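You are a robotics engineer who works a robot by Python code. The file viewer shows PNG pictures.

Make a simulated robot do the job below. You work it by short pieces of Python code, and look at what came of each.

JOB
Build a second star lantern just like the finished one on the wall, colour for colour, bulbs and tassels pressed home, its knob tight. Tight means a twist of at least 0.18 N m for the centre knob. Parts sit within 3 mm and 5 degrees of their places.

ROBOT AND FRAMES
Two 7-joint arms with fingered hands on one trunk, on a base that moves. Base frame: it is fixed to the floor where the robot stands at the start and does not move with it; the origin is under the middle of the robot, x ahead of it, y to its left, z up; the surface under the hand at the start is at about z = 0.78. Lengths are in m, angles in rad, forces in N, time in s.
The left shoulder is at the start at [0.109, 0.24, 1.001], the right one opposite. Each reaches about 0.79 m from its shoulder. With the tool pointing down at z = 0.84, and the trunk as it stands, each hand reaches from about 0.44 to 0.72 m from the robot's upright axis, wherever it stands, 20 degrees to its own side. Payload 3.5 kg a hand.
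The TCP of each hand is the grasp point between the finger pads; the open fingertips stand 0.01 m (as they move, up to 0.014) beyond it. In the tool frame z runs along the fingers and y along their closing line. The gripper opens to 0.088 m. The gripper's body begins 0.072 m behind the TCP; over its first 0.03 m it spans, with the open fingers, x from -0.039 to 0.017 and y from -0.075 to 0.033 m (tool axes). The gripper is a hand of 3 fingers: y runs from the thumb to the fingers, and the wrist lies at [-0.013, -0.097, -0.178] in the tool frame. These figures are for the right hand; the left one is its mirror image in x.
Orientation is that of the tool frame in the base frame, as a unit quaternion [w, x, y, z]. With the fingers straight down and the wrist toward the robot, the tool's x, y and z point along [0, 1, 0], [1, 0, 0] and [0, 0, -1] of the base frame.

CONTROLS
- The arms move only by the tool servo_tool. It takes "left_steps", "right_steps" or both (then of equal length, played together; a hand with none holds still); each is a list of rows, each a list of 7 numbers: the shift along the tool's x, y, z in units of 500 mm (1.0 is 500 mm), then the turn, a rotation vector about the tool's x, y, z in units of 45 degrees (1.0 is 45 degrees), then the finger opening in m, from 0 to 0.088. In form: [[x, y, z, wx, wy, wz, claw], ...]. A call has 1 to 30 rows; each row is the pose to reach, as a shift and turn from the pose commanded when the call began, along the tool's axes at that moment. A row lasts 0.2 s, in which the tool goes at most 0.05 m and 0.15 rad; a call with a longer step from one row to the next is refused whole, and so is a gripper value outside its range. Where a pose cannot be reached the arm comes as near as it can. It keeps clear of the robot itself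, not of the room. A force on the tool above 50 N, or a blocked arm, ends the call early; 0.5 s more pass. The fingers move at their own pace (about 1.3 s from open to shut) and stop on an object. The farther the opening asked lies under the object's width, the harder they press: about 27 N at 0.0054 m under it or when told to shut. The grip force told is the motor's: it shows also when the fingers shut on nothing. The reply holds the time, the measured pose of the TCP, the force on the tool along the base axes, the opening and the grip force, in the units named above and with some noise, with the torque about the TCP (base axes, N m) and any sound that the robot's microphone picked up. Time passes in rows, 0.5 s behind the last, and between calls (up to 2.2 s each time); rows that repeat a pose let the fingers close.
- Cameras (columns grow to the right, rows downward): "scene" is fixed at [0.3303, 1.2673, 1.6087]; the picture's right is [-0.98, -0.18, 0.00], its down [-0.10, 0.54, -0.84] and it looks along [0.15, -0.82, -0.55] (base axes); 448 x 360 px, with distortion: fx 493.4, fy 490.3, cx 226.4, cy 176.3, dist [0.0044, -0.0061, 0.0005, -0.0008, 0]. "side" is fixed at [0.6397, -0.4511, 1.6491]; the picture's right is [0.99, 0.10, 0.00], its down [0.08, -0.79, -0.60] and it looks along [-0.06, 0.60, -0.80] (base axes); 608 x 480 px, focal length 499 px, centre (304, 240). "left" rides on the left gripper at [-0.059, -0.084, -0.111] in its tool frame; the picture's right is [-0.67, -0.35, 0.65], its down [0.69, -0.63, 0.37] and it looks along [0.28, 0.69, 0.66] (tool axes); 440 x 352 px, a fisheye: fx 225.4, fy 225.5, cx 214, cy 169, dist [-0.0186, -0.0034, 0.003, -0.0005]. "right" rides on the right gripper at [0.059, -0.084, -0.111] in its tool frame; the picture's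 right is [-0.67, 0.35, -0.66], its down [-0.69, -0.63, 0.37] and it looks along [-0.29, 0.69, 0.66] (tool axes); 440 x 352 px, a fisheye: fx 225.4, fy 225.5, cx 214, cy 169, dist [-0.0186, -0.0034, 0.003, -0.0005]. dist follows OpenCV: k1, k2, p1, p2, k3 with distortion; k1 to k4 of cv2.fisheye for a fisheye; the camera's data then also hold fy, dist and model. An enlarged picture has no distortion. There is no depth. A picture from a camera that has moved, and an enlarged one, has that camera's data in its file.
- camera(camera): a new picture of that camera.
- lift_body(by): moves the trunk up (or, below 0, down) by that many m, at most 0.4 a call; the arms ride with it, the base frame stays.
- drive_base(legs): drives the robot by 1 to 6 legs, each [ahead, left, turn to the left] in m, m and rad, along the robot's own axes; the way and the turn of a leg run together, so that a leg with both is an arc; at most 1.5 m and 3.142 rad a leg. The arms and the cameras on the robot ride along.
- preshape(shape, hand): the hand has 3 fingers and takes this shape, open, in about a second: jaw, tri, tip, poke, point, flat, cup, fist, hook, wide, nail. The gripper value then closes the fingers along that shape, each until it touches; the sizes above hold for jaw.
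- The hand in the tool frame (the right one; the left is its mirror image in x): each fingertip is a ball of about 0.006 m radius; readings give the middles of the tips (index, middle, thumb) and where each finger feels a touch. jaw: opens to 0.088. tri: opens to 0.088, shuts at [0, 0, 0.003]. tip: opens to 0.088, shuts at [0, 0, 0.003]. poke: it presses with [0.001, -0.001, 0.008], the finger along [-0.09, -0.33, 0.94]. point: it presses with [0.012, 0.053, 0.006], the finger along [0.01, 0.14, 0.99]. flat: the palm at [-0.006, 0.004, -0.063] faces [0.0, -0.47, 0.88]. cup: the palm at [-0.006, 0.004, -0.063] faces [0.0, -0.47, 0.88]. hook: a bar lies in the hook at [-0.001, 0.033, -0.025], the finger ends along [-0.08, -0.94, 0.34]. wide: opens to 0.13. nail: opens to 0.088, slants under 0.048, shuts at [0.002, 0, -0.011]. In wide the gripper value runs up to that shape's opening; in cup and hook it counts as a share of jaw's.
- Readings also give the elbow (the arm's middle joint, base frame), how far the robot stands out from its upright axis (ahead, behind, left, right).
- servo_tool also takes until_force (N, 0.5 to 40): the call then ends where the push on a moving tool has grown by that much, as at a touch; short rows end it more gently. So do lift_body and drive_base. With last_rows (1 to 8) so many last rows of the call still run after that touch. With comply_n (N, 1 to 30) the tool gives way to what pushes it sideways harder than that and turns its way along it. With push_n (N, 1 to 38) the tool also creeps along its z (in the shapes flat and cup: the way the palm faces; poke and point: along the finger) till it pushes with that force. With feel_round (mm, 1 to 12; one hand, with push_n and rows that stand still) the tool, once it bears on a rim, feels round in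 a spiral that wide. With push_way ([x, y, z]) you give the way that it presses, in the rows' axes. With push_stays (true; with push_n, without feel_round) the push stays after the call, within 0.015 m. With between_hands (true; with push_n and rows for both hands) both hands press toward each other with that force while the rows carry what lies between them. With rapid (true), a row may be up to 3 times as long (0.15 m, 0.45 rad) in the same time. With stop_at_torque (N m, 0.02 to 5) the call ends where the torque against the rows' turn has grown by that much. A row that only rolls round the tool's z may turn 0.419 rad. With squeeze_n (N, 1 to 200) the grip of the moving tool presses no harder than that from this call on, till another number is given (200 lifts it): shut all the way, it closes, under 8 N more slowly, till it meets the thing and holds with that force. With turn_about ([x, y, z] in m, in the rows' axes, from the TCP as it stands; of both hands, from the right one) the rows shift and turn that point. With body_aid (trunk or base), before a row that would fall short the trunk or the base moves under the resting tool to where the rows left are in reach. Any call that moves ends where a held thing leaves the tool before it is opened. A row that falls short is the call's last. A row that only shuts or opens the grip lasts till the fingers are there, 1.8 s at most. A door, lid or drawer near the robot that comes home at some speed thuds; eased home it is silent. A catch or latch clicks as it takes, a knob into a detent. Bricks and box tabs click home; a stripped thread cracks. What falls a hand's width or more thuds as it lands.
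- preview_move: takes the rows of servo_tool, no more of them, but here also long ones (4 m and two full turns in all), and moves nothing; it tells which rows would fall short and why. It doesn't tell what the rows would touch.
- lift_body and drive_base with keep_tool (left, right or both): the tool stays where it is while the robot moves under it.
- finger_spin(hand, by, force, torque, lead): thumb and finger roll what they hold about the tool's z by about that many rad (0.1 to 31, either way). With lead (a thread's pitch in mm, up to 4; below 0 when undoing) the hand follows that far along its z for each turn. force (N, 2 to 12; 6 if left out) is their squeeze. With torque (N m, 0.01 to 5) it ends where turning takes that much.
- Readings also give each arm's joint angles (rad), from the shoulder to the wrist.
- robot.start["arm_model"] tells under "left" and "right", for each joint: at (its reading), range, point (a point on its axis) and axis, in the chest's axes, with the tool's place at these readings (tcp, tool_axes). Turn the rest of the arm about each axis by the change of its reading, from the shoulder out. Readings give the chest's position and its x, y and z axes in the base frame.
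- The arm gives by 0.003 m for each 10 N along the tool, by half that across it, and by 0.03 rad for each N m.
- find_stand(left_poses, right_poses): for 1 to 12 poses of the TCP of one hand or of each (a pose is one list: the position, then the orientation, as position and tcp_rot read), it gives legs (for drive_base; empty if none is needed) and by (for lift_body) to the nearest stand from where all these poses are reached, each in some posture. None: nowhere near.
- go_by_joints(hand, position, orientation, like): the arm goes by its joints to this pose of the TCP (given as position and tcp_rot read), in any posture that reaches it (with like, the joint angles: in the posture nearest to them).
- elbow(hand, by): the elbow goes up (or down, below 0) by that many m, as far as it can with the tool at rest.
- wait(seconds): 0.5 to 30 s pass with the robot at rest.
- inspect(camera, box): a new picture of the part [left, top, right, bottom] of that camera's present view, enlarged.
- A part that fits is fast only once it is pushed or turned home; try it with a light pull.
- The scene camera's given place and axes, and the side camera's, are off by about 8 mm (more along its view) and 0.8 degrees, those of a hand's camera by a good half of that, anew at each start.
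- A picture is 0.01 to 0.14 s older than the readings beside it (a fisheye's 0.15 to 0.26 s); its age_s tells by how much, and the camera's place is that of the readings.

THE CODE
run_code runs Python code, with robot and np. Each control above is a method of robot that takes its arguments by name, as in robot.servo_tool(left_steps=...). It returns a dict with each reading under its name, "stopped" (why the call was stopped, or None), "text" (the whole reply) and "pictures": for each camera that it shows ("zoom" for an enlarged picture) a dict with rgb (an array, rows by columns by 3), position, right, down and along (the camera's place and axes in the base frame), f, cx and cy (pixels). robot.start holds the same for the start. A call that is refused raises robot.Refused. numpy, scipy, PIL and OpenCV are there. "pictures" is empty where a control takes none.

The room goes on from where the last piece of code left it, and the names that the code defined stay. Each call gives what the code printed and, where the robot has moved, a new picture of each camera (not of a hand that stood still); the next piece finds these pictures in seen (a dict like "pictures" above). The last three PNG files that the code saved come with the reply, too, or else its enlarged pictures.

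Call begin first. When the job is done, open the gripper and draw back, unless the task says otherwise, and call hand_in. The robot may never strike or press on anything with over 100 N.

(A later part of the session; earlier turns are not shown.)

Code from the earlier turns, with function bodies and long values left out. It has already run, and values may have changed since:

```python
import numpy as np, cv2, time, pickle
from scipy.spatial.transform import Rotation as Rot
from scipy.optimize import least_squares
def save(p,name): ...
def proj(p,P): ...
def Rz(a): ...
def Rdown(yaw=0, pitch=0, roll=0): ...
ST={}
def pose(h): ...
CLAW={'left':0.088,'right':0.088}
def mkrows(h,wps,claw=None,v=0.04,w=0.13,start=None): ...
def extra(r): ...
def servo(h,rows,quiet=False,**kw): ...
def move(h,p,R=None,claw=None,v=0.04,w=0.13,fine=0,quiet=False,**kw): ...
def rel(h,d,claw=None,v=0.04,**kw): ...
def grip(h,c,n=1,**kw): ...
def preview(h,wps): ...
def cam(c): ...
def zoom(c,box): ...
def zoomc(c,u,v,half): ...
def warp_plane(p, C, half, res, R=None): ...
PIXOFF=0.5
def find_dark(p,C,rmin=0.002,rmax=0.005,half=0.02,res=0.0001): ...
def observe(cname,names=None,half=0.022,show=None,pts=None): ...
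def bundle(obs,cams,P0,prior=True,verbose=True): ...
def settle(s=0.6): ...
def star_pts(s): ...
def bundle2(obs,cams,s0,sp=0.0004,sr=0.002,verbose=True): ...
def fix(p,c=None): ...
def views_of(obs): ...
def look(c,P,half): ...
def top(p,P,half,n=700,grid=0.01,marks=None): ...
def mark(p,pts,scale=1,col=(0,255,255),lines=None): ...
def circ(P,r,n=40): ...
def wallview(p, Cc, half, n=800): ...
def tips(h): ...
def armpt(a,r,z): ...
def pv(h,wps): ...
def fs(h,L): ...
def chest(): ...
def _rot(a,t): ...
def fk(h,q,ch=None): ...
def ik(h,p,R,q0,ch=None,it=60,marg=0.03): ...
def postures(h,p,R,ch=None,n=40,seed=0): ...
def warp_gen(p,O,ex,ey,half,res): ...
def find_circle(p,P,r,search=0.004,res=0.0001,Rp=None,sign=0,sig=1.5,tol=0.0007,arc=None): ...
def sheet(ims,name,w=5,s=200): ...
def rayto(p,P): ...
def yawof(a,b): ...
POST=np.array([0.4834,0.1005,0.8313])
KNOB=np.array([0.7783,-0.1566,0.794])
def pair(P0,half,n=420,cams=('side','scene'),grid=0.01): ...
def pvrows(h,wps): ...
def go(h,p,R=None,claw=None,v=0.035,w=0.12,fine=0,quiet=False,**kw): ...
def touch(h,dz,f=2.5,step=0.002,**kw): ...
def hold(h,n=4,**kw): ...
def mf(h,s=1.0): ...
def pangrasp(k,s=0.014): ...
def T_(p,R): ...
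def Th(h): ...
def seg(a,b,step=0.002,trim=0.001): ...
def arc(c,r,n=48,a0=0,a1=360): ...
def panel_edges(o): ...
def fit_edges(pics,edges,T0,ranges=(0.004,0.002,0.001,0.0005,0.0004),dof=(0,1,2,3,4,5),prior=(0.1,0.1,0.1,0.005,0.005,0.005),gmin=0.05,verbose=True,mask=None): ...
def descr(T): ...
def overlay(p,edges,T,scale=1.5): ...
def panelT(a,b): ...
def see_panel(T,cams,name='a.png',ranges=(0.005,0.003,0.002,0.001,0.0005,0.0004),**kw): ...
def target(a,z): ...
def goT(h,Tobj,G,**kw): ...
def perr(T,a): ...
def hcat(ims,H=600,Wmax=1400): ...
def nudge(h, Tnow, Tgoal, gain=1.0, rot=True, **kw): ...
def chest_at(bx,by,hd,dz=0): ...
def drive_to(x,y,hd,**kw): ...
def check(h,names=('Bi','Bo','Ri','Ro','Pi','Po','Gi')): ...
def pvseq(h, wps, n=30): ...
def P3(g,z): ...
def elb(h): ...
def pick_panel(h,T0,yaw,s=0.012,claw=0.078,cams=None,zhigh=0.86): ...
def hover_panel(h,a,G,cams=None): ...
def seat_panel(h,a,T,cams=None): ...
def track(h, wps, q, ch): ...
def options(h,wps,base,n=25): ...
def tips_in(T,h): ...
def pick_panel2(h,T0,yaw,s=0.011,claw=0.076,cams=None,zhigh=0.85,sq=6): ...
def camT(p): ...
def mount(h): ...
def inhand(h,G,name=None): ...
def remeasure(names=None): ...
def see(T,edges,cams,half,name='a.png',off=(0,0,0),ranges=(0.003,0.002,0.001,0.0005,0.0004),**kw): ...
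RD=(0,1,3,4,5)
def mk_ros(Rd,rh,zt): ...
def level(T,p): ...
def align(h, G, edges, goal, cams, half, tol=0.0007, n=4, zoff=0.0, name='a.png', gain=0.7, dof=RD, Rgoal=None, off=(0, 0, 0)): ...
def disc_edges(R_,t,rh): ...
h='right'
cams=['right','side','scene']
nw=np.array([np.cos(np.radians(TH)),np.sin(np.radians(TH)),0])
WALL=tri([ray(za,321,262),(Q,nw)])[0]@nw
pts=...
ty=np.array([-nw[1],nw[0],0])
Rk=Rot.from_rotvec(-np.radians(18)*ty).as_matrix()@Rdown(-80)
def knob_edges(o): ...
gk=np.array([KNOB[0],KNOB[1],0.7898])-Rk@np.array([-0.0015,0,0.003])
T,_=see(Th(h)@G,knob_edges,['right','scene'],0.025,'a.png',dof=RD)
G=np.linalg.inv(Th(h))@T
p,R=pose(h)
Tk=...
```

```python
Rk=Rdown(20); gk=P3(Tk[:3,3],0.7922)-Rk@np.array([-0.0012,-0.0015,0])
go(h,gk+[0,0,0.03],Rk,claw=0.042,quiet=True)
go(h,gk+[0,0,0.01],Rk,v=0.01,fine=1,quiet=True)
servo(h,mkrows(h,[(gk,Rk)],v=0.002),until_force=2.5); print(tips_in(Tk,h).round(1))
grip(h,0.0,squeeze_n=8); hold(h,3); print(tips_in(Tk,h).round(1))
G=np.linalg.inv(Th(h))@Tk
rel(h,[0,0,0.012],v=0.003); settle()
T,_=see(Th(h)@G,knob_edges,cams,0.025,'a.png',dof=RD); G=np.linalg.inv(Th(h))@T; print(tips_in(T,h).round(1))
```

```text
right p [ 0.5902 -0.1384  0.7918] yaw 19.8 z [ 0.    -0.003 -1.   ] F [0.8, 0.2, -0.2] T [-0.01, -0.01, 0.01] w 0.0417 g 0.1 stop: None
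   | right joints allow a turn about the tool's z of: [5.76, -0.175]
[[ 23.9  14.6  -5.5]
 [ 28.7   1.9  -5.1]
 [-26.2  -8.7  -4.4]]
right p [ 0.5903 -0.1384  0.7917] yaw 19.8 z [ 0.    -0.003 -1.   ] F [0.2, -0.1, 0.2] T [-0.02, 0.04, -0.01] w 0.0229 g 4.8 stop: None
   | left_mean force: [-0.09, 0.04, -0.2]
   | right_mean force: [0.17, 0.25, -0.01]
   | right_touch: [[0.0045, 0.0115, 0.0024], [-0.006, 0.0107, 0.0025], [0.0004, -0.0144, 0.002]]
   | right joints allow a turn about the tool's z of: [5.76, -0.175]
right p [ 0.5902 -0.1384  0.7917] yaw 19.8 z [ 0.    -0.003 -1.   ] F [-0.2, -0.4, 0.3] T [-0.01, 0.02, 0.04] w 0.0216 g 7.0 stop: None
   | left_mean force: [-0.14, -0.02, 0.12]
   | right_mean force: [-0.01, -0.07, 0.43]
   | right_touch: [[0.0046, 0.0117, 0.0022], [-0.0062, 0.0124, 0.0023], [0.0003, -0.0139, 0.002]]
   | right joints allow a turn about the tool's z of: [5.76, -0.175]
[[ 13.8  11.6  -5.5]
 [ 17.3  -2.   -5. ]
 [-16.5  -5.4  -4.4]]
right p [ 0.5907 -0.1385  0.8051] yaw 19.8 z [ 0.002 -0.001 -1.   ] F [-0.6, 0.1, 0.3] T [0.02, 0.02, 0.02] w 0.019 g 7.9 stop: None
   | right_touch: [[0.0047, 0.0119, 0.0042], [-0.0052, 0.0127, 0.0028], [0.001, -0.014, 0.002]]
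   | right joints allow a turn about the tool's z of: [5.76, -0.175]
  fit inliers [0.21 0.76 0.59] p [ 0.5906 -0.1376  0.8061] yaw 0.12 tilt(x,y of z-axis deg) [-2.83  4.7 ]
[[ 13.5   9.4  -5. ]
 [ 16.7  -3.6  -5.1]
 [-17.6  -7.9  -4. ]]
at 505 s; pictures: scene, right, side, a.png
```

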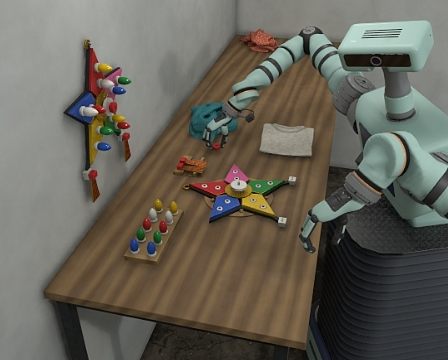

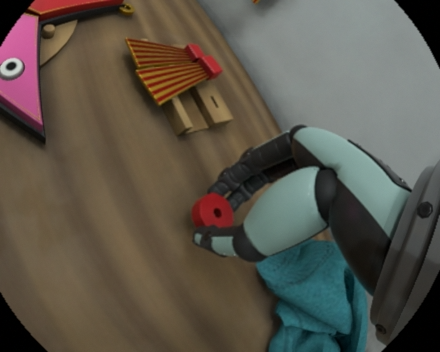

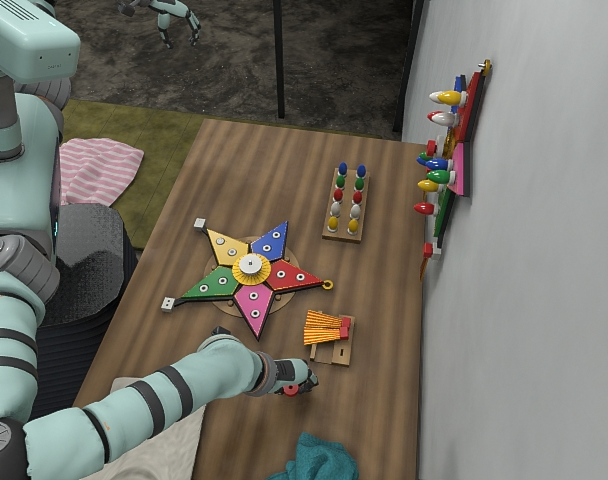

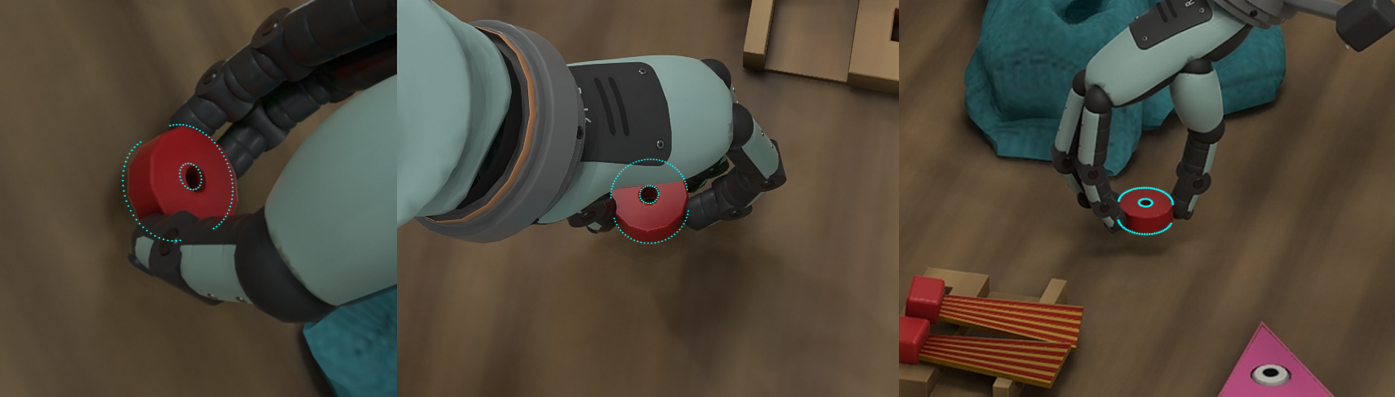

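```python
lib12=r'''
def fit_edges(pics,edges,T0,ranges=(0.004,0.002,0.001,0.0005,0.0004),dof=(0,1,2,3,4,5),prior=(0.1,0.1,0.1,0.005,0.005,0.005),gmin=0.05,verbose=True,mask=None,hs=0.0006):
    T=T0.copy(); dof=list(dof); nd=len(dof)
    F=[cv2.GaussianBlur(np.sqrt(p['rgb'].astype(np.float32)+4),(0,0),0.9) for p in pics]
    hi=[i for i,p in enumerate(pics) if p.get('cam') in('left','right')] if len(pics)>1 else []
    def app(x,Tb):
        y=np.zeros(6); y[dof]=x[:nd]; Tn=Tb.copy(); Tn[:3,:3]=Rot.from_rotvec(y[:3]).as_matrix()@Tb[:3,:3]; Tn[:3,3]+=y[3:]; return Tn
    def offs(x,i): return x[nd+3*hi.index(i):nd+3*hi.index(i)+3] if i in hi else np.zeros(3)
    x=np.zeros(nd+3*len(hi)); pr=np.r_[np.array(prior)[dof],[hs]*3*len(hi)]
    for rg in ranges:
        M=[]
        for ip,(p,f) in enumerate(zip(pics,F)):
            t0=T[:3,3]+offs(x,ip)
            o=T[:3,:3].T@(p['position']-t0); E=edges(o); P=E[:,:3]@T[:3,:3].T+t0; D=E[:,3:]@T[:3,:3].T
            uv=proj(p,P); t=proj(p,P+D*1e-4)-uv; t/=np.linalg.norm(t,axis=1)[:,None]; n=np.c_[-t[:,1],t[:,0]]
            ppm=p['f']/np.mean((P-p['position'])@np.array(p['along'])); k=max(rg*ppm,1.5)
            d=np.arange(-k-1,k+1.01,0.25); H,W=f.shape[:2]
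            prof=0
            for s_ in(-1.5,0,1.5):
                U=uv[:,None,:]+d[None,:,None]*n[:,None,:]+s_*t[:,None,:]-PIXOFF
                prof=prof+cv2.remap(f,U[...,0].astype(np.float32),U[...,1].astype(np.float32),cv2.INTER_CUBIC,borderMode=cv2.BORDER_REPLICATE)/3
            g=np.linalg.norm(prof[:,4:]-prof[:,:-4],axis=2); dd=d[2:-2]
            j=(g*np.exp(-0.5*(dd/(1.2*k))**2)).argmax(1); gm=g[np.arange(len(j)),j]
            ok=(j>1)&(j<len(dd)-2)&(gm>gmin)&(uv[:,0]>3)&(uv[:,0]<W-3)&(uv[:,1]>3)&(uv[:,1]<H-3)
            if mask is not None: ok&=mask(p,P,uv)
            M.append((p,E[ok,:3],(uv+dd[j][:,None]*n)[ok],n[ok],np.minimum(gm[ok]/0.4,1),ppm,len(E)))
        sc=max(rg/4,0.00012)
        def res(x,raw=False):
            Tn=app(x,T0); r=[((proj(p,E@Tn[:3,:3].T+Tn[:3,3]+offs(x,i))-q)*n).sum(1)/ppm*(1 if raw else w/sc) if len(E) else np.zeros(0) for i,(p,E,q,n,w,ppm,_) in enumerate(M)]
            if raw: return r
            r=np.concatenate(r); r=np.sign(r)*np.sqrt(np.log1p(r*r))
            return np.r_[r*0.6,x/pr]
        x=least_squares(res,x,x_scale=pr).x; T=app(x,T0)
    rr=res(x,True); Q=[float(np.sum(np.abs(r)<0.0002)/m[6]) for r,m in zip(rr,M)]
    for i,p in enumerate(pics): p['off']=offs(x,i)
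    if verbose: print('  fit inliers',np.round(Q,2),descr(T),'camoff',(x[nd:]*1000).round(1))
    return T,Q
def overlay(p,edges,T,scale=1.5):
    im=cv2.resize(p['rgb'],None,fx=scale,fy=scale,interpolation=cv2.INTER_CUBIC); t0=T[:3,3]+p.get('off',0)
    E=edges(T[:3,:3].T@(p['position']-t0)); uv=proj(p,E[:,:3]@T[:3,:3].T+t0)*scale-0.5
    for u,v in uv: cv2.circle(im,(int(round(u*16)),int(round(v*16))),14,(0,255,255),-1,cv2.LINE_AA,4)
    return im
def knob12(Rv=0.0140,zt=-0.0005,zb=-0.0095):
    A=np.radians(np.arange(13)*30); V=np.c_[Rv*np.cos(A),Rv*np.sin(A)]
    def f(o):
        E=[arc([0,0,0],0.0033,24)]
        for i in range(12):
            a,b=V[i],V[i+1]; n=(a+b)/np.linalg.norm(a+b); s=n@(o[:2]-a)/np.linalg.norm(o)
            if s>0.03: E.append(seg([*a,zb],[*b,zb],0.0012,0.0006))
            elif s<-0.03: E.append(seg([*a,zt],[*b,zt],0.0012,0.0006))
        return np.vstack(E)
    return f
'''
exec(lib12); open('lib12.py','w').write(lib12)
pics=[look(k,T[:3,3]-[0,0,0.005],0.02) for k in cams]
best=None
for y0 in (0,10,20):
    for Rv in(0.0138,0.014):
        Tn,Q=fit_edges(pics,knob12(Rv),T_(T[:3,3],Rz(y0)),ranges=(0.002,0.001,0.0006,0.0004,0.0003))
        if best is None or sum(Q)>best[0]: best=(sum(Q),Tn,Rv)
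Tn,Q=fit_edges(pics,knob12(best[2]),best[1],ranges=(0.001,0.0006,0.0004,0.0003))
save(hcat([overlay(p,knob12(best[2]),Tn) for p in pics]),'a.png'); save(cv2.resize(pics[0]['rgb'],None,fx=2,fy=2,interpolation=cv2.INTER_CUBIC),'b.png')
```

```text
fit inliers [0.81 0.68 0.7 ] p [ 0.5906 -0.1377  0.8058] yaw 3.28 tilt(x,y of z-axis deg) [-1.69  4.73] camoff [ 0.1 -1.   1.2]
  fit inliers [0.84 0.72 0.7 ] p [ 0.5906 -0.1376  0.8059] yaw 3.51 tilt(x,y of z-axis deg) [-1.17  3.98] camoff [ 0.4 -1.2  0.9]
  fit inliers [0.82 0.67 0.63] p [ 0.5906 -0.1377  0.8058] yaw 4.62 tilt(x,y of z-axis deg) [-1.83  4.62] camoff [ 0.1 -1.   1.2]
  fit inliers [0.81 0.72 0.69] p [ 0.5906 -0.1376  0.8059] yaw 4.72 tilt(x,y of z-axis deg) [-1.56  3.94] camoff [ 0.3 -1.2  1. ]
  fit inliers [0.84 0.61 0.66] p [ 0.5905 -0.1377  0.8059] yaw 24.08 tilt(x,y of z-axis deg) [-1.96  4.53] camoff [ 0.2 -1.   1.2]
  fit inliers [0.81 0.67 0.66] p [ 0.5906 -0.1377  0.8059] yaw 22.89 tilt(x,y of z-axis deg) [-1.53  4.05] camoff [ 0.5 -1.2  0.8]
  fit inliers [0.79 0.7  0.69] p [ 0.5906 -0.1376  0.8059] yaw 3.93 tilt(x,y of z-axis deg) [-1.13  3.87] camoff [ 0.6 -1.2  0.7]
at 505 s; pictures: a.png, b.png
```

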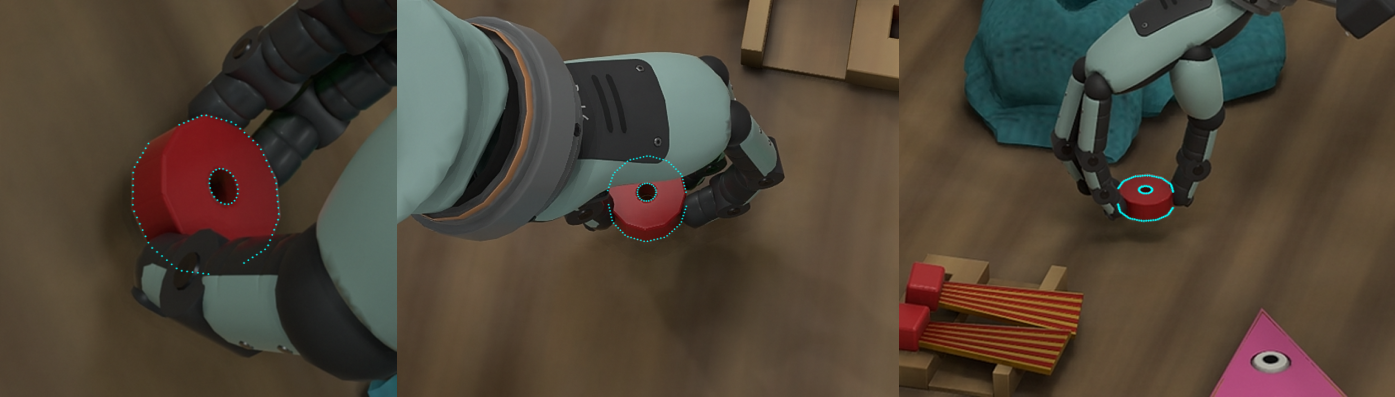

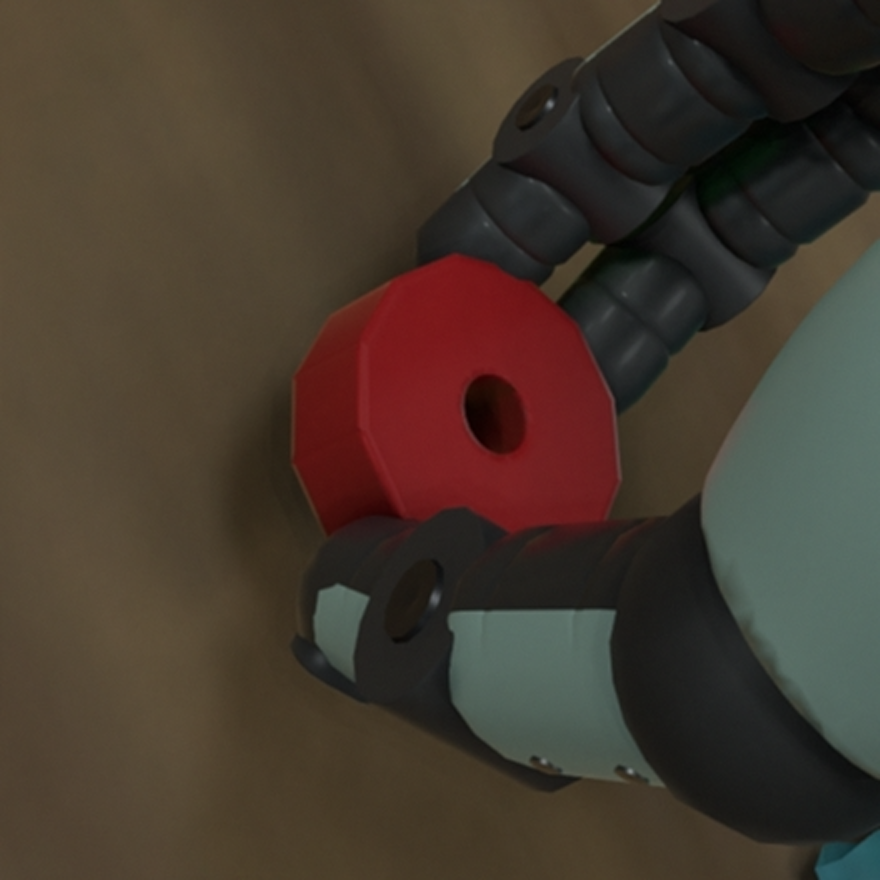

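```python
T=Tn; G=np.linalg.inv(Th(h))@T; kn=knob12(0.0139)
Rl=level(T,T[:3,3])[:3,:3]
goT(h,T_([0.56,-0.08,0.83],Rl),G,v=0.012,quiet=True)
goT(h,T_([0.50,0.05,0.855],Rl),G,v=0.015,quiet=True)
goT(h,T_(P3(POST,0.853),Rl),G,v=0.01); settle(); elb(h)
# post position now
rs=[]
for c in('side','scene'):
    z=look(c,POST,0.012); Q,r_,q,im=find_circle(z,POST,0.0019,search=0.002,res=0.00008,tol=0.0004); print(c,(Q-POST)*1000,r_,q)
T,G=align(h,G,kn,P3(POST,0.849),cams,0.022,zoff=-0.014,tol=0.0006,off=(0,0,-0.008))
```

```text
right p [0.4832 0.1011 0.8518] yaw 19.6 z [-0.018  0.069 -0.997] F [-0.3, 0.8, -0.5] T [0.02, -0.03, 0.01] w 0.0194 g 7.9 stop: None
   | right_touch: [[0.0045, 0.0116, 0.0039], [-0.0066, 0.0109, 0.0023], [-0.0001, -0.0134, 0.0029]]
   | right joints allow a turn about the tool's z of: [5.236, -0.873]
  elbow [0.4274, -0.2146, 1.1539] q [2.231, 1.269, -1.89, 2.419, -2.529, 1.304, -1.677]
side [ 0.3037 -2.1361  0.    ] 0.0018953237342925384 0.7
scene [0.0418 0.0041 0.    ] 0.0019825014618416047 0.6888888888888889
  fit inliers [0.7  0.65 0.65] p [0.4825 0.101  0.854 ] yaw 3.74 tilt(x,y of z-axis deg) [ 1.24 -0.09] camoff [ 0.6 -1.   0.4]
   err mm [-1.18  0.13  5.  ] tilt 1.2
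  fit inliers [0.67 0.67 0.61] p [0.4836 0.1008 0.8506] yaw 3.70 tilt(x,y of z-axis deg) [ 0.11 -0.09] camoff [0.3 1.3 0.7]
   err mm [ 0.2  -0.04  1.65] tilt 0.1
at 513 s; pictures: scene, right, side, a.png
```

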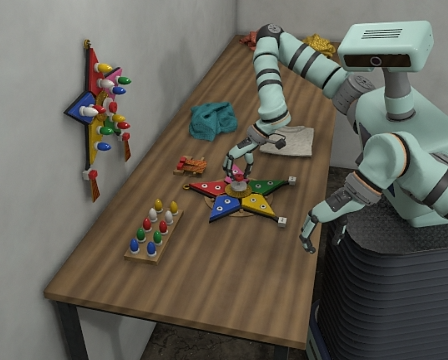

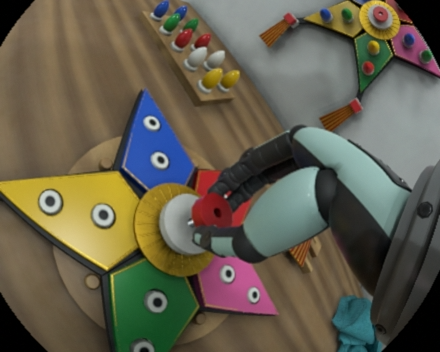

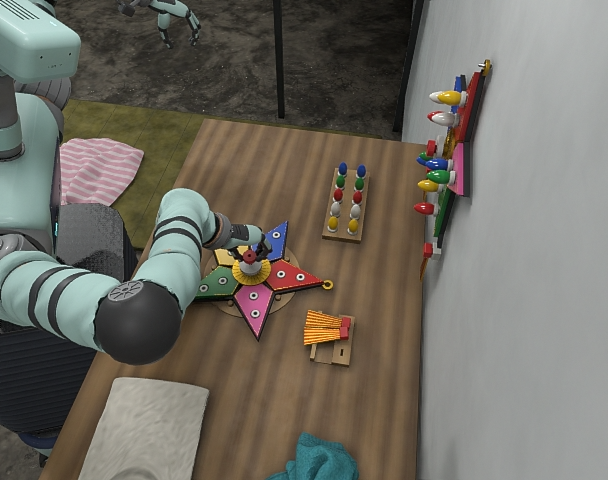

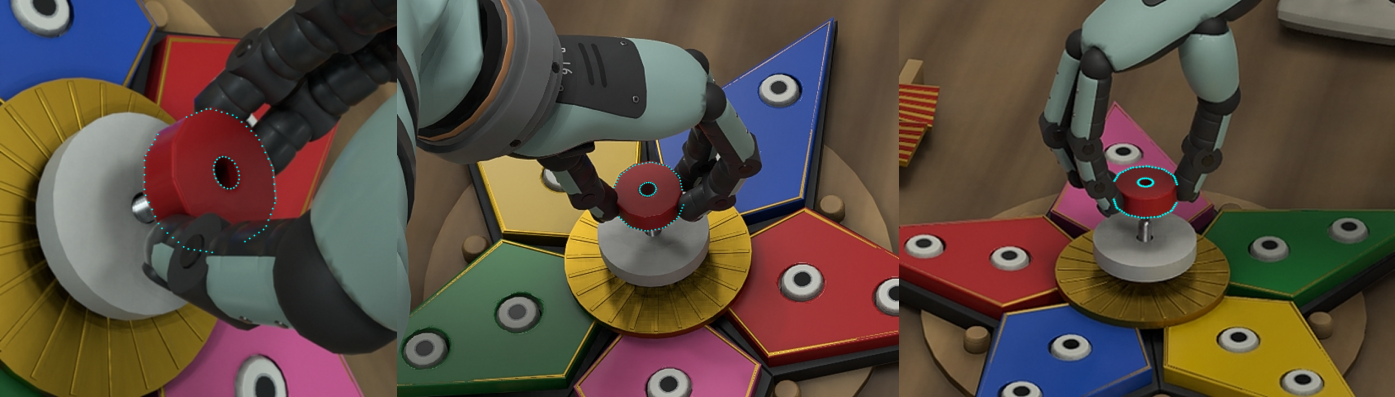

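```python
touch(h,0.014,f=3,step=0.001); print(mf(h))
T,_=see(Th(h)@G,kn,cams,0.022,'a.png',dof=(0,1,2,3,4,5),off=(0,0,-0.008)); G=np.linalg.inv(Th(h))@T; print((T[:3,3]-POST)*1000)
```

```text
right p [0.4839 0.101  0.8372] yaw 19.6 z [-0.001  0.062 -0.998] F [1.4, 0.5, 2.1] T [0.02, -0.02, 0.01] w 0.0193 g 8.4 stop: stopped in row 13 (right hand): the force on the tool changed by as much as was asked; the commanded pose now lies on the row's line, as far along as the tool got
   | right_touch: [[0.0047, 0.0115, 0.0037], [-0.006, 0.011, 0.0029], [0.0002, -0.014, 0.0025]]
   | right joints allow a turn about the tool's z of: [5.585, -0.873]
   | stopped in row 13 (right hand): the force on the tool changed by as much as was asked; the commanded pose now lies on the row's line, as far along as the tool got
[0.9  0.34 1.75]
  fit inliers [0.7  0.78 0.82] p [0.4834 0.1009 0.8397] yaw 3.65 tilt(x,y of z-axis deg) [-0.35  0.78] camoff [ 1.5 -0.8  1. ]
[-0.0097  0.0168  8.3622]
at 517 s; pictures: scene, right, side, a.png
```

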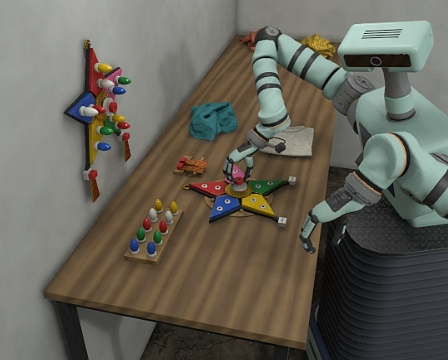

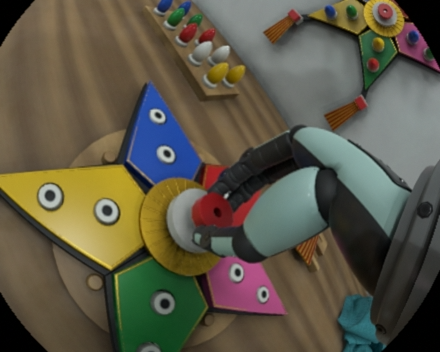

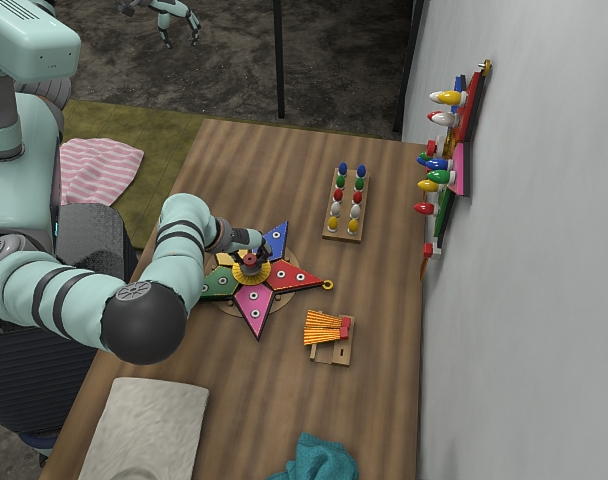

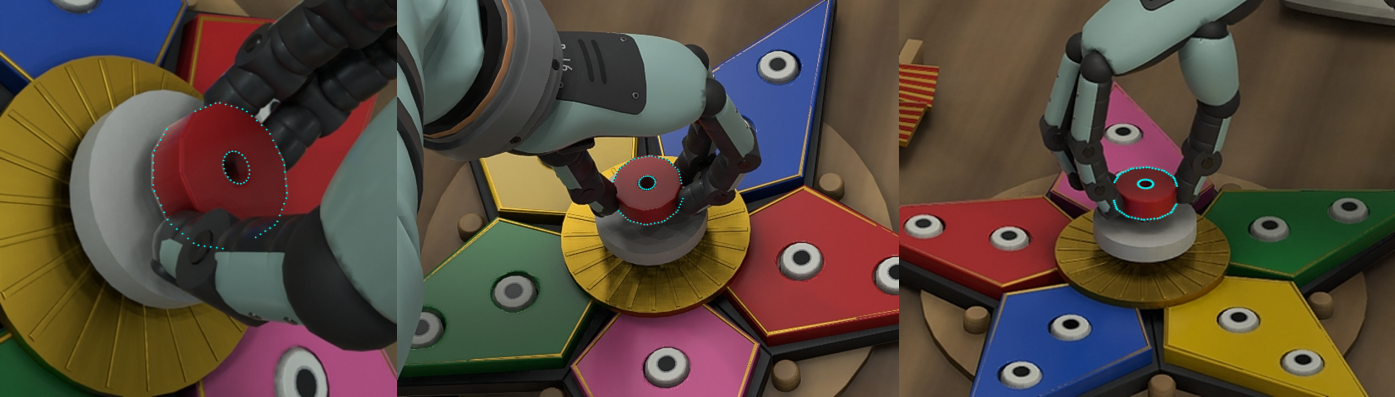

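```python
def twist(h,ang,step=0.12,centre=None,tail=0,**kw):
    p,R=pose(h); ax=R.T@np.array([0,0,-1.]); n=int(np.ceil(abs(ang)/step-1e-9))
    rows=[[0,0,0,*[float(x) for x in ax*ang*i/n/(np.pi/4)],CLAW[h]] for i in range(1,n+1)]; rows+=[rows[-1]]*tail
    if 'push_n' in kw: kw['push_way']=[float(x) for x in ax]
    return servo(h,rows,turn_about=[float(x) for x in centre],**kw)
p,R=pose(h)
print(pvseq(h,[(p,Rz(-80)@R),(p,Rz(-160)@R)]))
ck=G[:3,3]+np.array([0,0,0.005]); print(ck)
twist(h,np.radians(80),0.1,ck,push_n=3,stop_at_torque=0.12); print(mf(h),ST[h+'_wrist_torque']); elb(h)
T,_=see(Th(h)@G,kn,cams,0.022,'a.png',dof=(0,1,2,3,4,5),off=(0,0,-0.008)); G=np.linalg.inv(Th(h))@T; print((T[:3,3]-POST)*1000,G[:3,3])
```

```text
(10 rows) every row is in reach
[ 0.0002 -0.0004  0.0025]
right p [0.4838 0.1006 0.8358] yaw -60.3 z [ 0.057  0.011 -0.998] F [0.8, 0.4, 3.6] T [0.0, 0.02, 0.03] w 0.019 g 8.1 stop: None
   | right_touch: [[0.0047, 0.0121, 0.0039], [-0.007, 0.0113, 0.0023], [-0.0002, -0.013, 0.0033]]
   | right joints allow a turn about the tool's z of: [4.189, -2.269]
[1.8  0.17 3.48] [-0.03, 0.0, 0.0]
  elbow [0.4559, -0.0799, 1.1384] q [2.196, 0.806, -1.808, 2.021, -2.278, 2.164, -0.923]
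  fit inliers [0.65 0.38 0.5 ] p [0.4833 0.1009 0.8394] yaw -73.23 tilt(x,y of z-axis deg) [-0.57  1.95] camoff [-0.7 -0.4  1. ]
[-0.1013 -0.004   8.0717] [-0.0001 -0.0004 -0.0036]
at 521 s; pictures: scene, right, side, a.png
```

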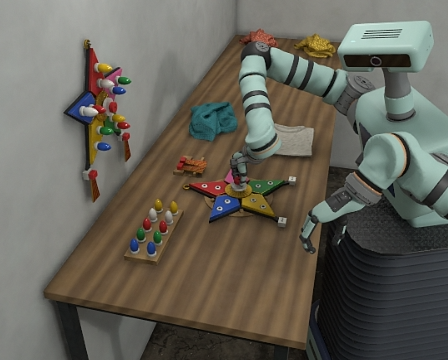

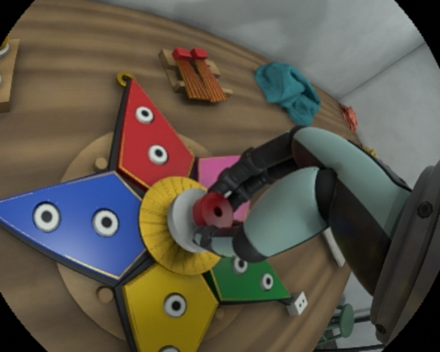

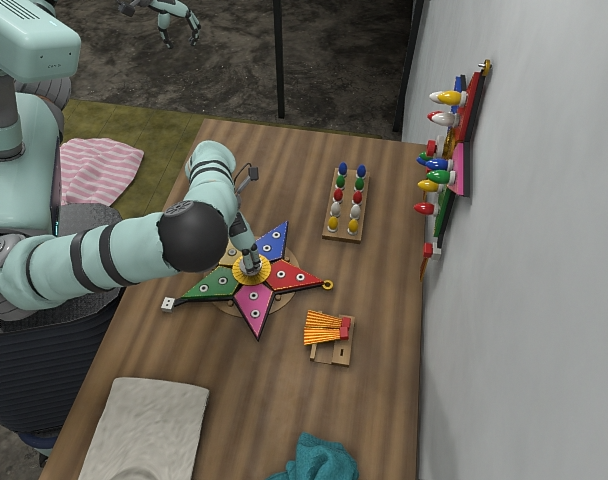

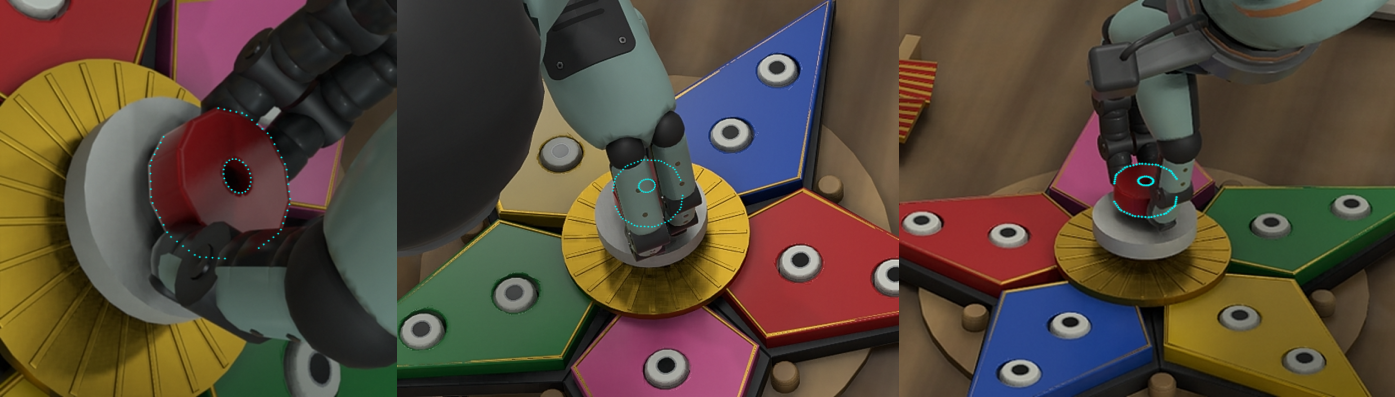

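```python
twist(h,np.radians(100),0.1,ck,push_n=2,stop_at_torque=0.12); print(mf(h),ST[h+'_wrist_torque']); elb(h)
grip(h,0.04); rel(h,[0,0,0.002],quiet=True)
p,R=pose(h)
go(h,P3(POST,0.862),R,v=0.01,quiet=True)
go(h,P3(POST,0.862),Rdown(-70),quiet=True); go(h,P3(POST,0.862),Rdown(20),quiet=True); settle()
def see_knob(z=0.838,name='a.png',cams=('right','side','scene')):
    pics=[look(k,P3(POST,z-0.006),0.022) for k in cams]; best=None
    for y0 in (0,10,20):
        Tn,Q=fit_edges(pics,kn,T_(P3(POST,z),Rz(y0)),ranges=(0.002,0.001,0.0006,0.0004,0.0003),verbose=False)
        if best is None or sum(Q)>best[0]: best=(sum(Q),Tn)
    Tn,Q=fit_edges(pics,kn,best[1],ranges=(0.001,0.0006,0.0004,0.0003))
    save(hcat([overlay(p,kn,Tn) for p in pics]),name); print('knob top z %.5f'%Tn[2,3]); return Tn
T=see_knob(0.839)
```

```text
right p [0.4826 0.1015 0.8369] yaw -160.7 z [ 0.    -0.059 -0.998] F [0.4, 0.3, 0.4] T [0.0, -0.02, 0.01] w 0.0188 g 7.6 stop: None
   | right_touch: [[0.0051, 0.012, 0.004], [-0.0077, 0.0107, 0.0031], [0.0003, -0.0136, 0.0032]]
   | right joints allow a turn about the tool's z of: [2.443, -4.014]
[-0.22  0.25  1.1 ] [-0.02, -0.02, 0.0]
  elbow [0.4779, -0.1178, 1.04] q [1.787, 0.859, -1.37, 1.524, -1.838, 2.358, 0.216]
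right p [0.4828 0.1015 0.8359] yaw -160.4 z [ 0.001 -0.062 -0.998] F [0.8, -0.3, -0.4] T [0.0, -0.01, -0.01] w 0.039 g 0.0 stop: None
   | left_mean force: [-0.1, -0.2, -0.02]
   | right_mean force: [-0.07, 0.1, 0.29]
   | right joints allow a turn about the tool's z of: [2.443, -4.014]
  fit inliers [0.95 0.92 0.88] p [0.4831 0.1009 0.8392] yaw 5.28 tilt(x,y of z-axis deg) [-0.05  0.75] camoff [0.5 0.3 0.6]
knob top z 0.83923
at 536 s; pictures: scene, right, side, a.png
```

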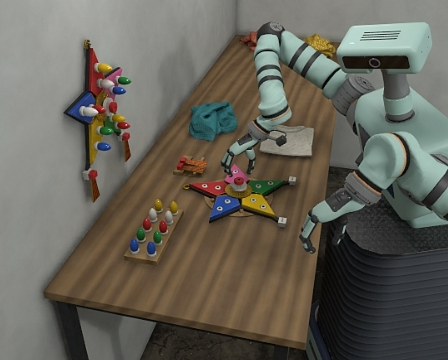

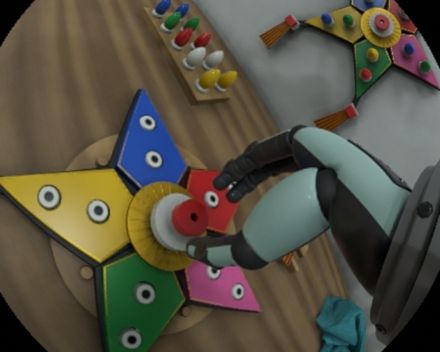

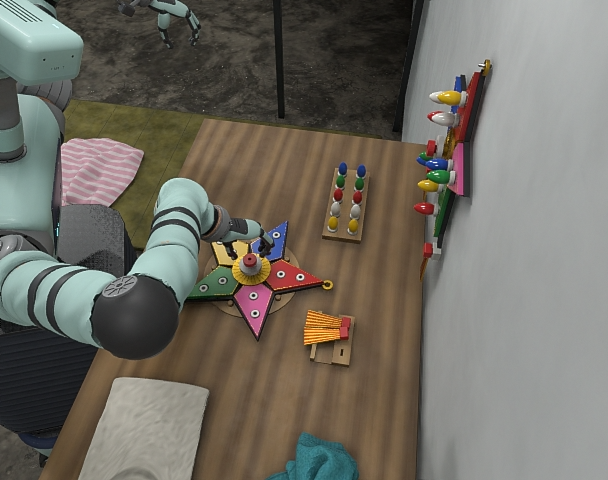

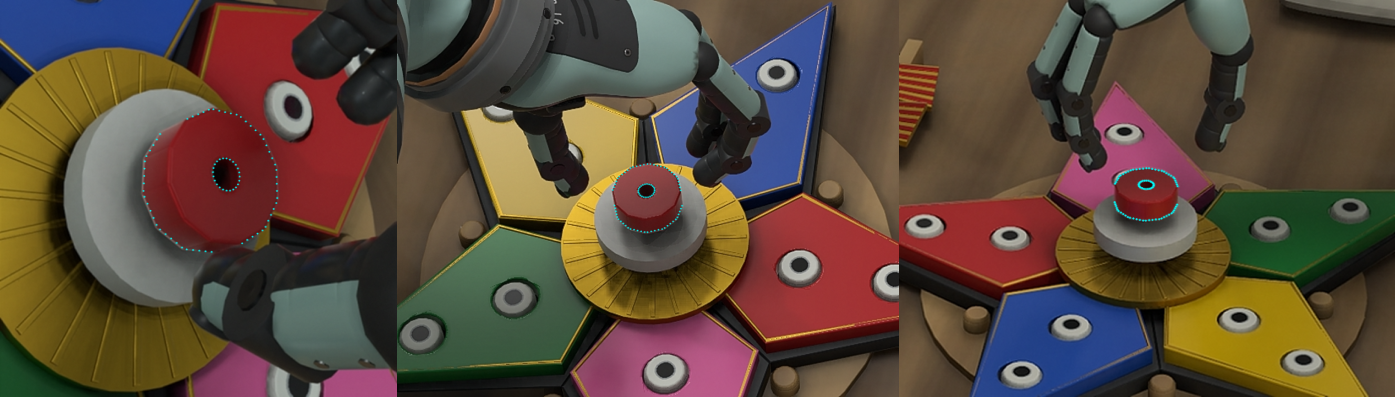

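```python
def take_knob(ztop,yaw=20,sq=8):
    R=Rdown(yaw); g=P3(POST,ztop-0.0018)-R@np.array([-0.0008,-0.0008,0])
    go(h,g+[0,0,0.006],R,claw=0.042,v=0.01,fine=1,quiet=True)
    servo(h,mkrows(h,[(g,R)],v=0.002),until_force=3,quiet=True)
    grip(h,0.0,squeeze_n=sq,quiet=True); hold(h,3,quiet=True)
    print('  took: F',ST[h+'_force'],'w',ST[h+'_width'],'touch',ST.get(h+'_touch'))
def leave_knob():
    grip(h,0.042,quiet=True); p,R=pose(h)
    go(h,P3(POST,0.858),R,v=0.008,quiet=True)
    yaw=np.degrees(np.arctan2(R[1,1],R[0,1]))
    if yaw>60: yaw-=360
    go(h,P3(POST,0.858),Rdown((yaw+20)/2),quiet=True); go(h,P3(POST,0.858),Rdown(20),quiet=True); settle()
zt=T[2,3]; ck=np.array([-0.0005,-0.0006,0.003])
for i in range(4):
    take_knob(zt)
    r=twist(h,np.radians(176),0.105,ck,push_n=1.5,stop_at_torque=0.1); st=r['stopped']
    leave_knob(); T=see_knob(zt-0.0005); zt=T[2,3]
    if st: break
```

```text
took: F [-1.8, 0.7, -0.2] w 0.0194 touch [[0.0056, 0.0113, 0.0038], [-0.0071, 0.0112, 0.0032], [0.0002, -0.0152, 0.0025]]
right p [0.4834 0.101  0.8365] yaw -155.9 z [ 0.003 -0.002 -1.   ] F [0.2, -2.6, 1.3] T [0.0, 0.03, 0.05] w 0.0198 g 8.2 stop: None
   | right_touch: [[0.0054, 0.0124, 0.0038], [-0.0066, 0.0116, 0.0028], [0.0005, -0.0141, 0.0023]]
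   | right joints allow a turn about the tool's z of: [2.618, -4.014]
  !! off target 0.0035860842154082258 0.0
  !! off target 0.0034842502780368908 0.42353189856341317
  fit inliers [0.92 0.93 0.87] p [0.483  0.1017 0.8387] yaw 11.15 tilt(x,y of z-axis deg) [-0.34  0.8 ] camoff [ 0.6 -0.7  1.3]
knob top z 0.83875
  took: F [-0.2, -0.1, 0.0] w 0.0194 touch [[0.0048, 0.0114, 0.0034], [-0.0068, 0.0113, 0.0037], [0.0004, -0.0144, 0.0028]]
right p [0.4825 0.1003 0.8356] yaw -155.9 z [ 0.004  0.002 -1.   ] F [1.5, 1.6, 2.9] T [0.02, 0.02, 0.02] w 0.018 g 7.8 stop: None
   | right_touch: [[0.004, 0.0118, 0.003], [-0.0078, 0.0101, 0.0028], [0.0011, -0.0139, 0.0033]]
   | right joints allow a turn about the tool's z of: [2.618, -4.014]
  fit inliers [0.9  0.95 0.83] p [0.4837 0.1002 0.8383] yaw 15.00 tilt(x,y of z-axis deg) [-0.57  0.52] camoff [-0.2  0.   1.3]
knob top z 0.83829
  took: F [0.9, 1.7, 1.5] w 0.0181 touch [[0.0035, 0.0089, 0.0038], [-0.0074, 0.0087, 0.0033], [-0.0009, -0.017, 0.0037]]
right p [0.4834 0.0984 0.8349] yaw -156.2 z [-0.01  -0.001 -1.   ] F [-2.8, -6.9, 2.7] T [-0.01, 0.03, 0.05] w 0.0181 g 8.2 stop: None
   | right_touch: [[0.0045, 0.0102, 0.0038], [-0.009, 0.0114, 0.004], [-0.0008, -0.0133, 0.0024]]
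   | right joints allow a turn about the tool's z of: [2.618, -4.014]
  !! off target 0.0037269290307168565 0.11456860940506278
  fit inliers [0.93 0.97 0.82] p [0.4831 0.1018 0.8378] yaw -0.76 tilt(x,y of z-axis deg) [0.06 0.79] camoff [ 0.1 -0.1  0.3]
knob top z 0.83780
  took: F [-1.1, 0.7, 0.3] w 0.021 touch [[0.0029, 0.0124, 0.003], [-0.008, 0.0109, 0.0037], [-0.0017, -0.014, 0.0022]]
right p [0.4831 0.1013 0.8362] yaw -155.9 z [-0.01  -0.005 -1.   ] F [-0.5, -2.0, 0.8] T [-0.04, 0.0, 0.03] w 0.0216 g 7.7 stop: None
   | right_touch: [[0.0033, 0.0122, 0.003], [-0.0077, 0.0114, 0.0033], [0.0003, -0.0124, 0.0029]]
   | right joints allow a turn about the tool's z of: [2.618, -4.014]
  fit inliers [0.94 0.91 0.81] p [0.483  0.1018 0.8373] yaw 3.46 tilt(x,y of z-axis deg) [0.25 0.65] camoff [-0.7 -0.9 -0.6]
knob top z 0.83730
at 616 s; pictures: scene, right, side, a.png
```

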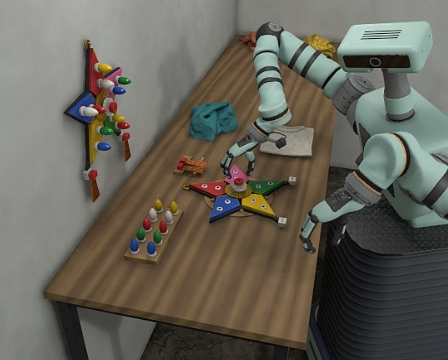

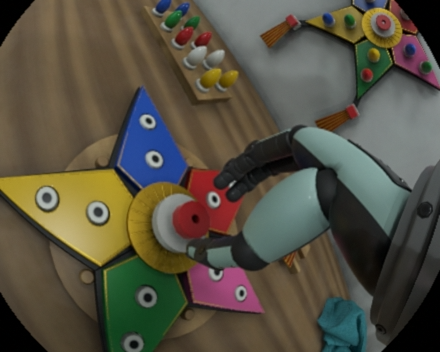

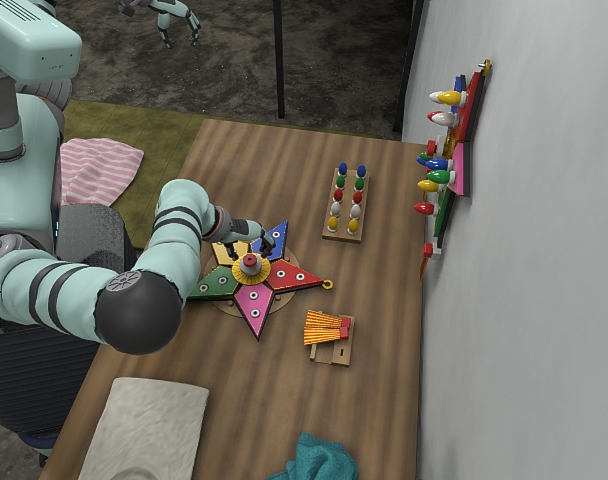

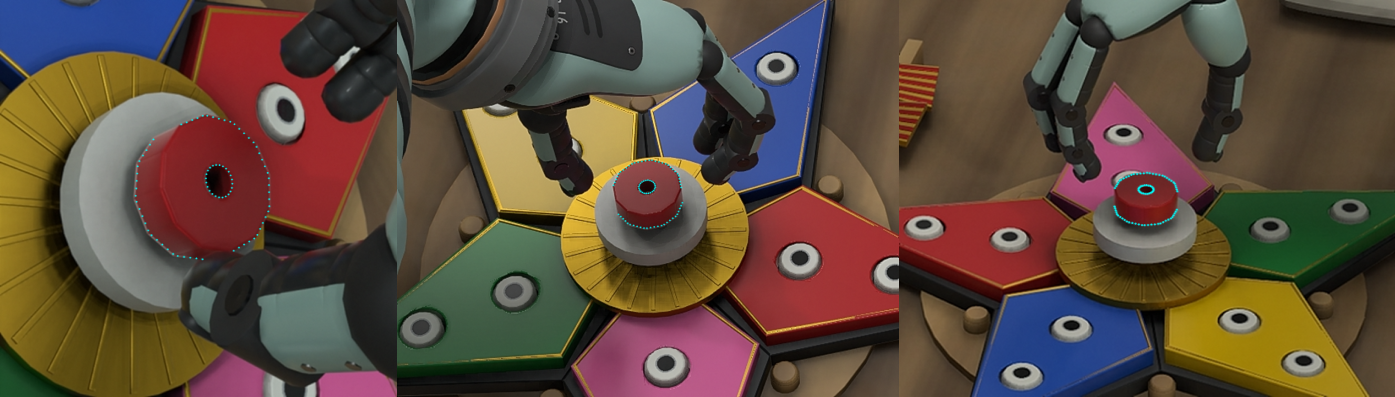

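```python
for i in range(4):
    take_knob(zt)
    r=twist(h,np.radians(176),0.105,ck,push_n=1.5,stop_at_torque=0.1); st=r['stopped']
    if st:
        print([settle(0.5)[h+'_wrist_torque'] for _ in range(3)])
    leave_knob(); T=see_knob(zt-0.0004); zt=T[2,3]
    if st: break
```

```text
took: F [-0.2, 0.2, 0.5] w 0.0213 touch [[0.0028, 0.0133, 0.0027], [-0.0082, 0.0108, 0.0033], [-0.0012, -0.0137, 0.003]]
right p [0.4821 0.1008 0.8341] yaw -156.0 z [ 0.002 -0.011 -1.   ] F [0.6, 1.5, 2.4] T [-0.02, 0.0, 0.05] w 0.0202 g 8.1 stop: None
   | right_touch: [[0.0045, 0.0118, 0.003], [-0.0058, 0.0108, 0.0028], [0.0004, -0.0136, 0.0019]]
   | right joints allow a turn about the tool's z of: [2.618, -4.014]
  fit inliers [0.92 0.93 0.75] p [0.4834 0.101  0.8369] yaw 16.62 tilt(x,y of z-axis deg) [-0.1   0.57] camoff [ 0.8 -0.1 -0.1]
knob top z 0.83688
  took: F [0.3, -0.1, 0.2] w 0.0194 touch [[0.0035, 0.0098, 0.0032], [-0.0067, 0.0089, 0.0031], [-0.0003, -0.0159, 0.0029]]
right p [0.4828 0.1012 0.8331] yaw -156.0 z [-0.003 -0.008 -1.   ] F [-5.0, -3.2, 2.4] T [-0.02, 0.0, 0.01] w 0.0201 g 8.2 stop: None
   | right_touch: [[0.0037, 0.0111, 0.0049], [-0.0064, 0.0091, 0.0025], [0.001, -0.0153, 0.0022]]
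   | right joints allow a turn about the tool's z of: [2.269, -4.014]
  fit inliers [0.95 0.98 0.75] p [0.4842 0.1013 0.8364] yaw 25.13 tilt(x,y of z-axis deg) [0.03 0.2 ] camoff [ 0.6 -0.   1.1]
knob top z 0.83638
  took: F [-0.3, -0.1, 0.6] w 0.0227 touch [[0.0044, 0.0122, 0.0026], [-0.0073, 0.0116, 0.003], [0.0006, -0.0128, 0.0024]]
right p [0.4832 0.1003 0.8345] yaw -155.5 z [-0.005 -0.004 -1.   ] F [-0.4, -0.1, 0.5] T [0.0, 0.01, 0.08] w 0.02 g 7.5 stop: None
   | right_touch: [[0.0044, 0.0117, 0.0032], [-0.0074, 0.012, 0.0035], [-0.0004, -0.0143, 0.0026]]
   | right joints allow a turn about the tool's z of: [2.269, -4.014]
  !! off target 0.003337663853655713 0.5750409392399568
  fit inliers [0.95 0.99 0.77] p [0.4831 0.1011 0.8359] yaw 6.51 tilt(x,y of z-axis deg) [-0.05  0.21] camoff [-0.1  0.3  0.2]
knob top z 0.83592
  took: F [-1.5, 1.2, 0.0] w 0.0201 touch [[0.0041, 0.0111, 0.0029], [-0.0069, 0.0096, 0.0025], [-0.001, -0.0147, 0.0025]]
right p [0.4845 0.1027 0.8348] yaw -6.8 z [-0.003 -0.005 -1.   ] F [1.4, 0.1, 1.3] T [0.02, 0.02, 0.09] w 0.0205 g 8.3 stop: stopped in row 6 (right hand): the torque grew by the amount asked; the commanded pose is now the measured one
   | right_touch: [[0.0033, 0.0108, 0.0029], [-0.0092, 0.0112, 0.0027], [-0.0013, -0.0138, 0.0025]]
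   | right joints allow a turn about the tool's z of: [5.236, -1.396]
   | stopped in row 6 (right hand): the torque grew by the amount asked; the commanded pose is now the measured one
[[0.02, -0.05, 0.08], [-0.01, 0.0, 0.1], [0.0, 0.03, 0.1]]
  fit inliers [0.95 0.93 0.71] p [0.4831 0.1001 0.8358] yaw -5.64 tilt(x,y of z-axis deg) [-0.21  0.4 ] camoff [-0.1 -1.4  0.6]
knob top z 0.83585
at 691 s; pictures: scene, side, a.png
```

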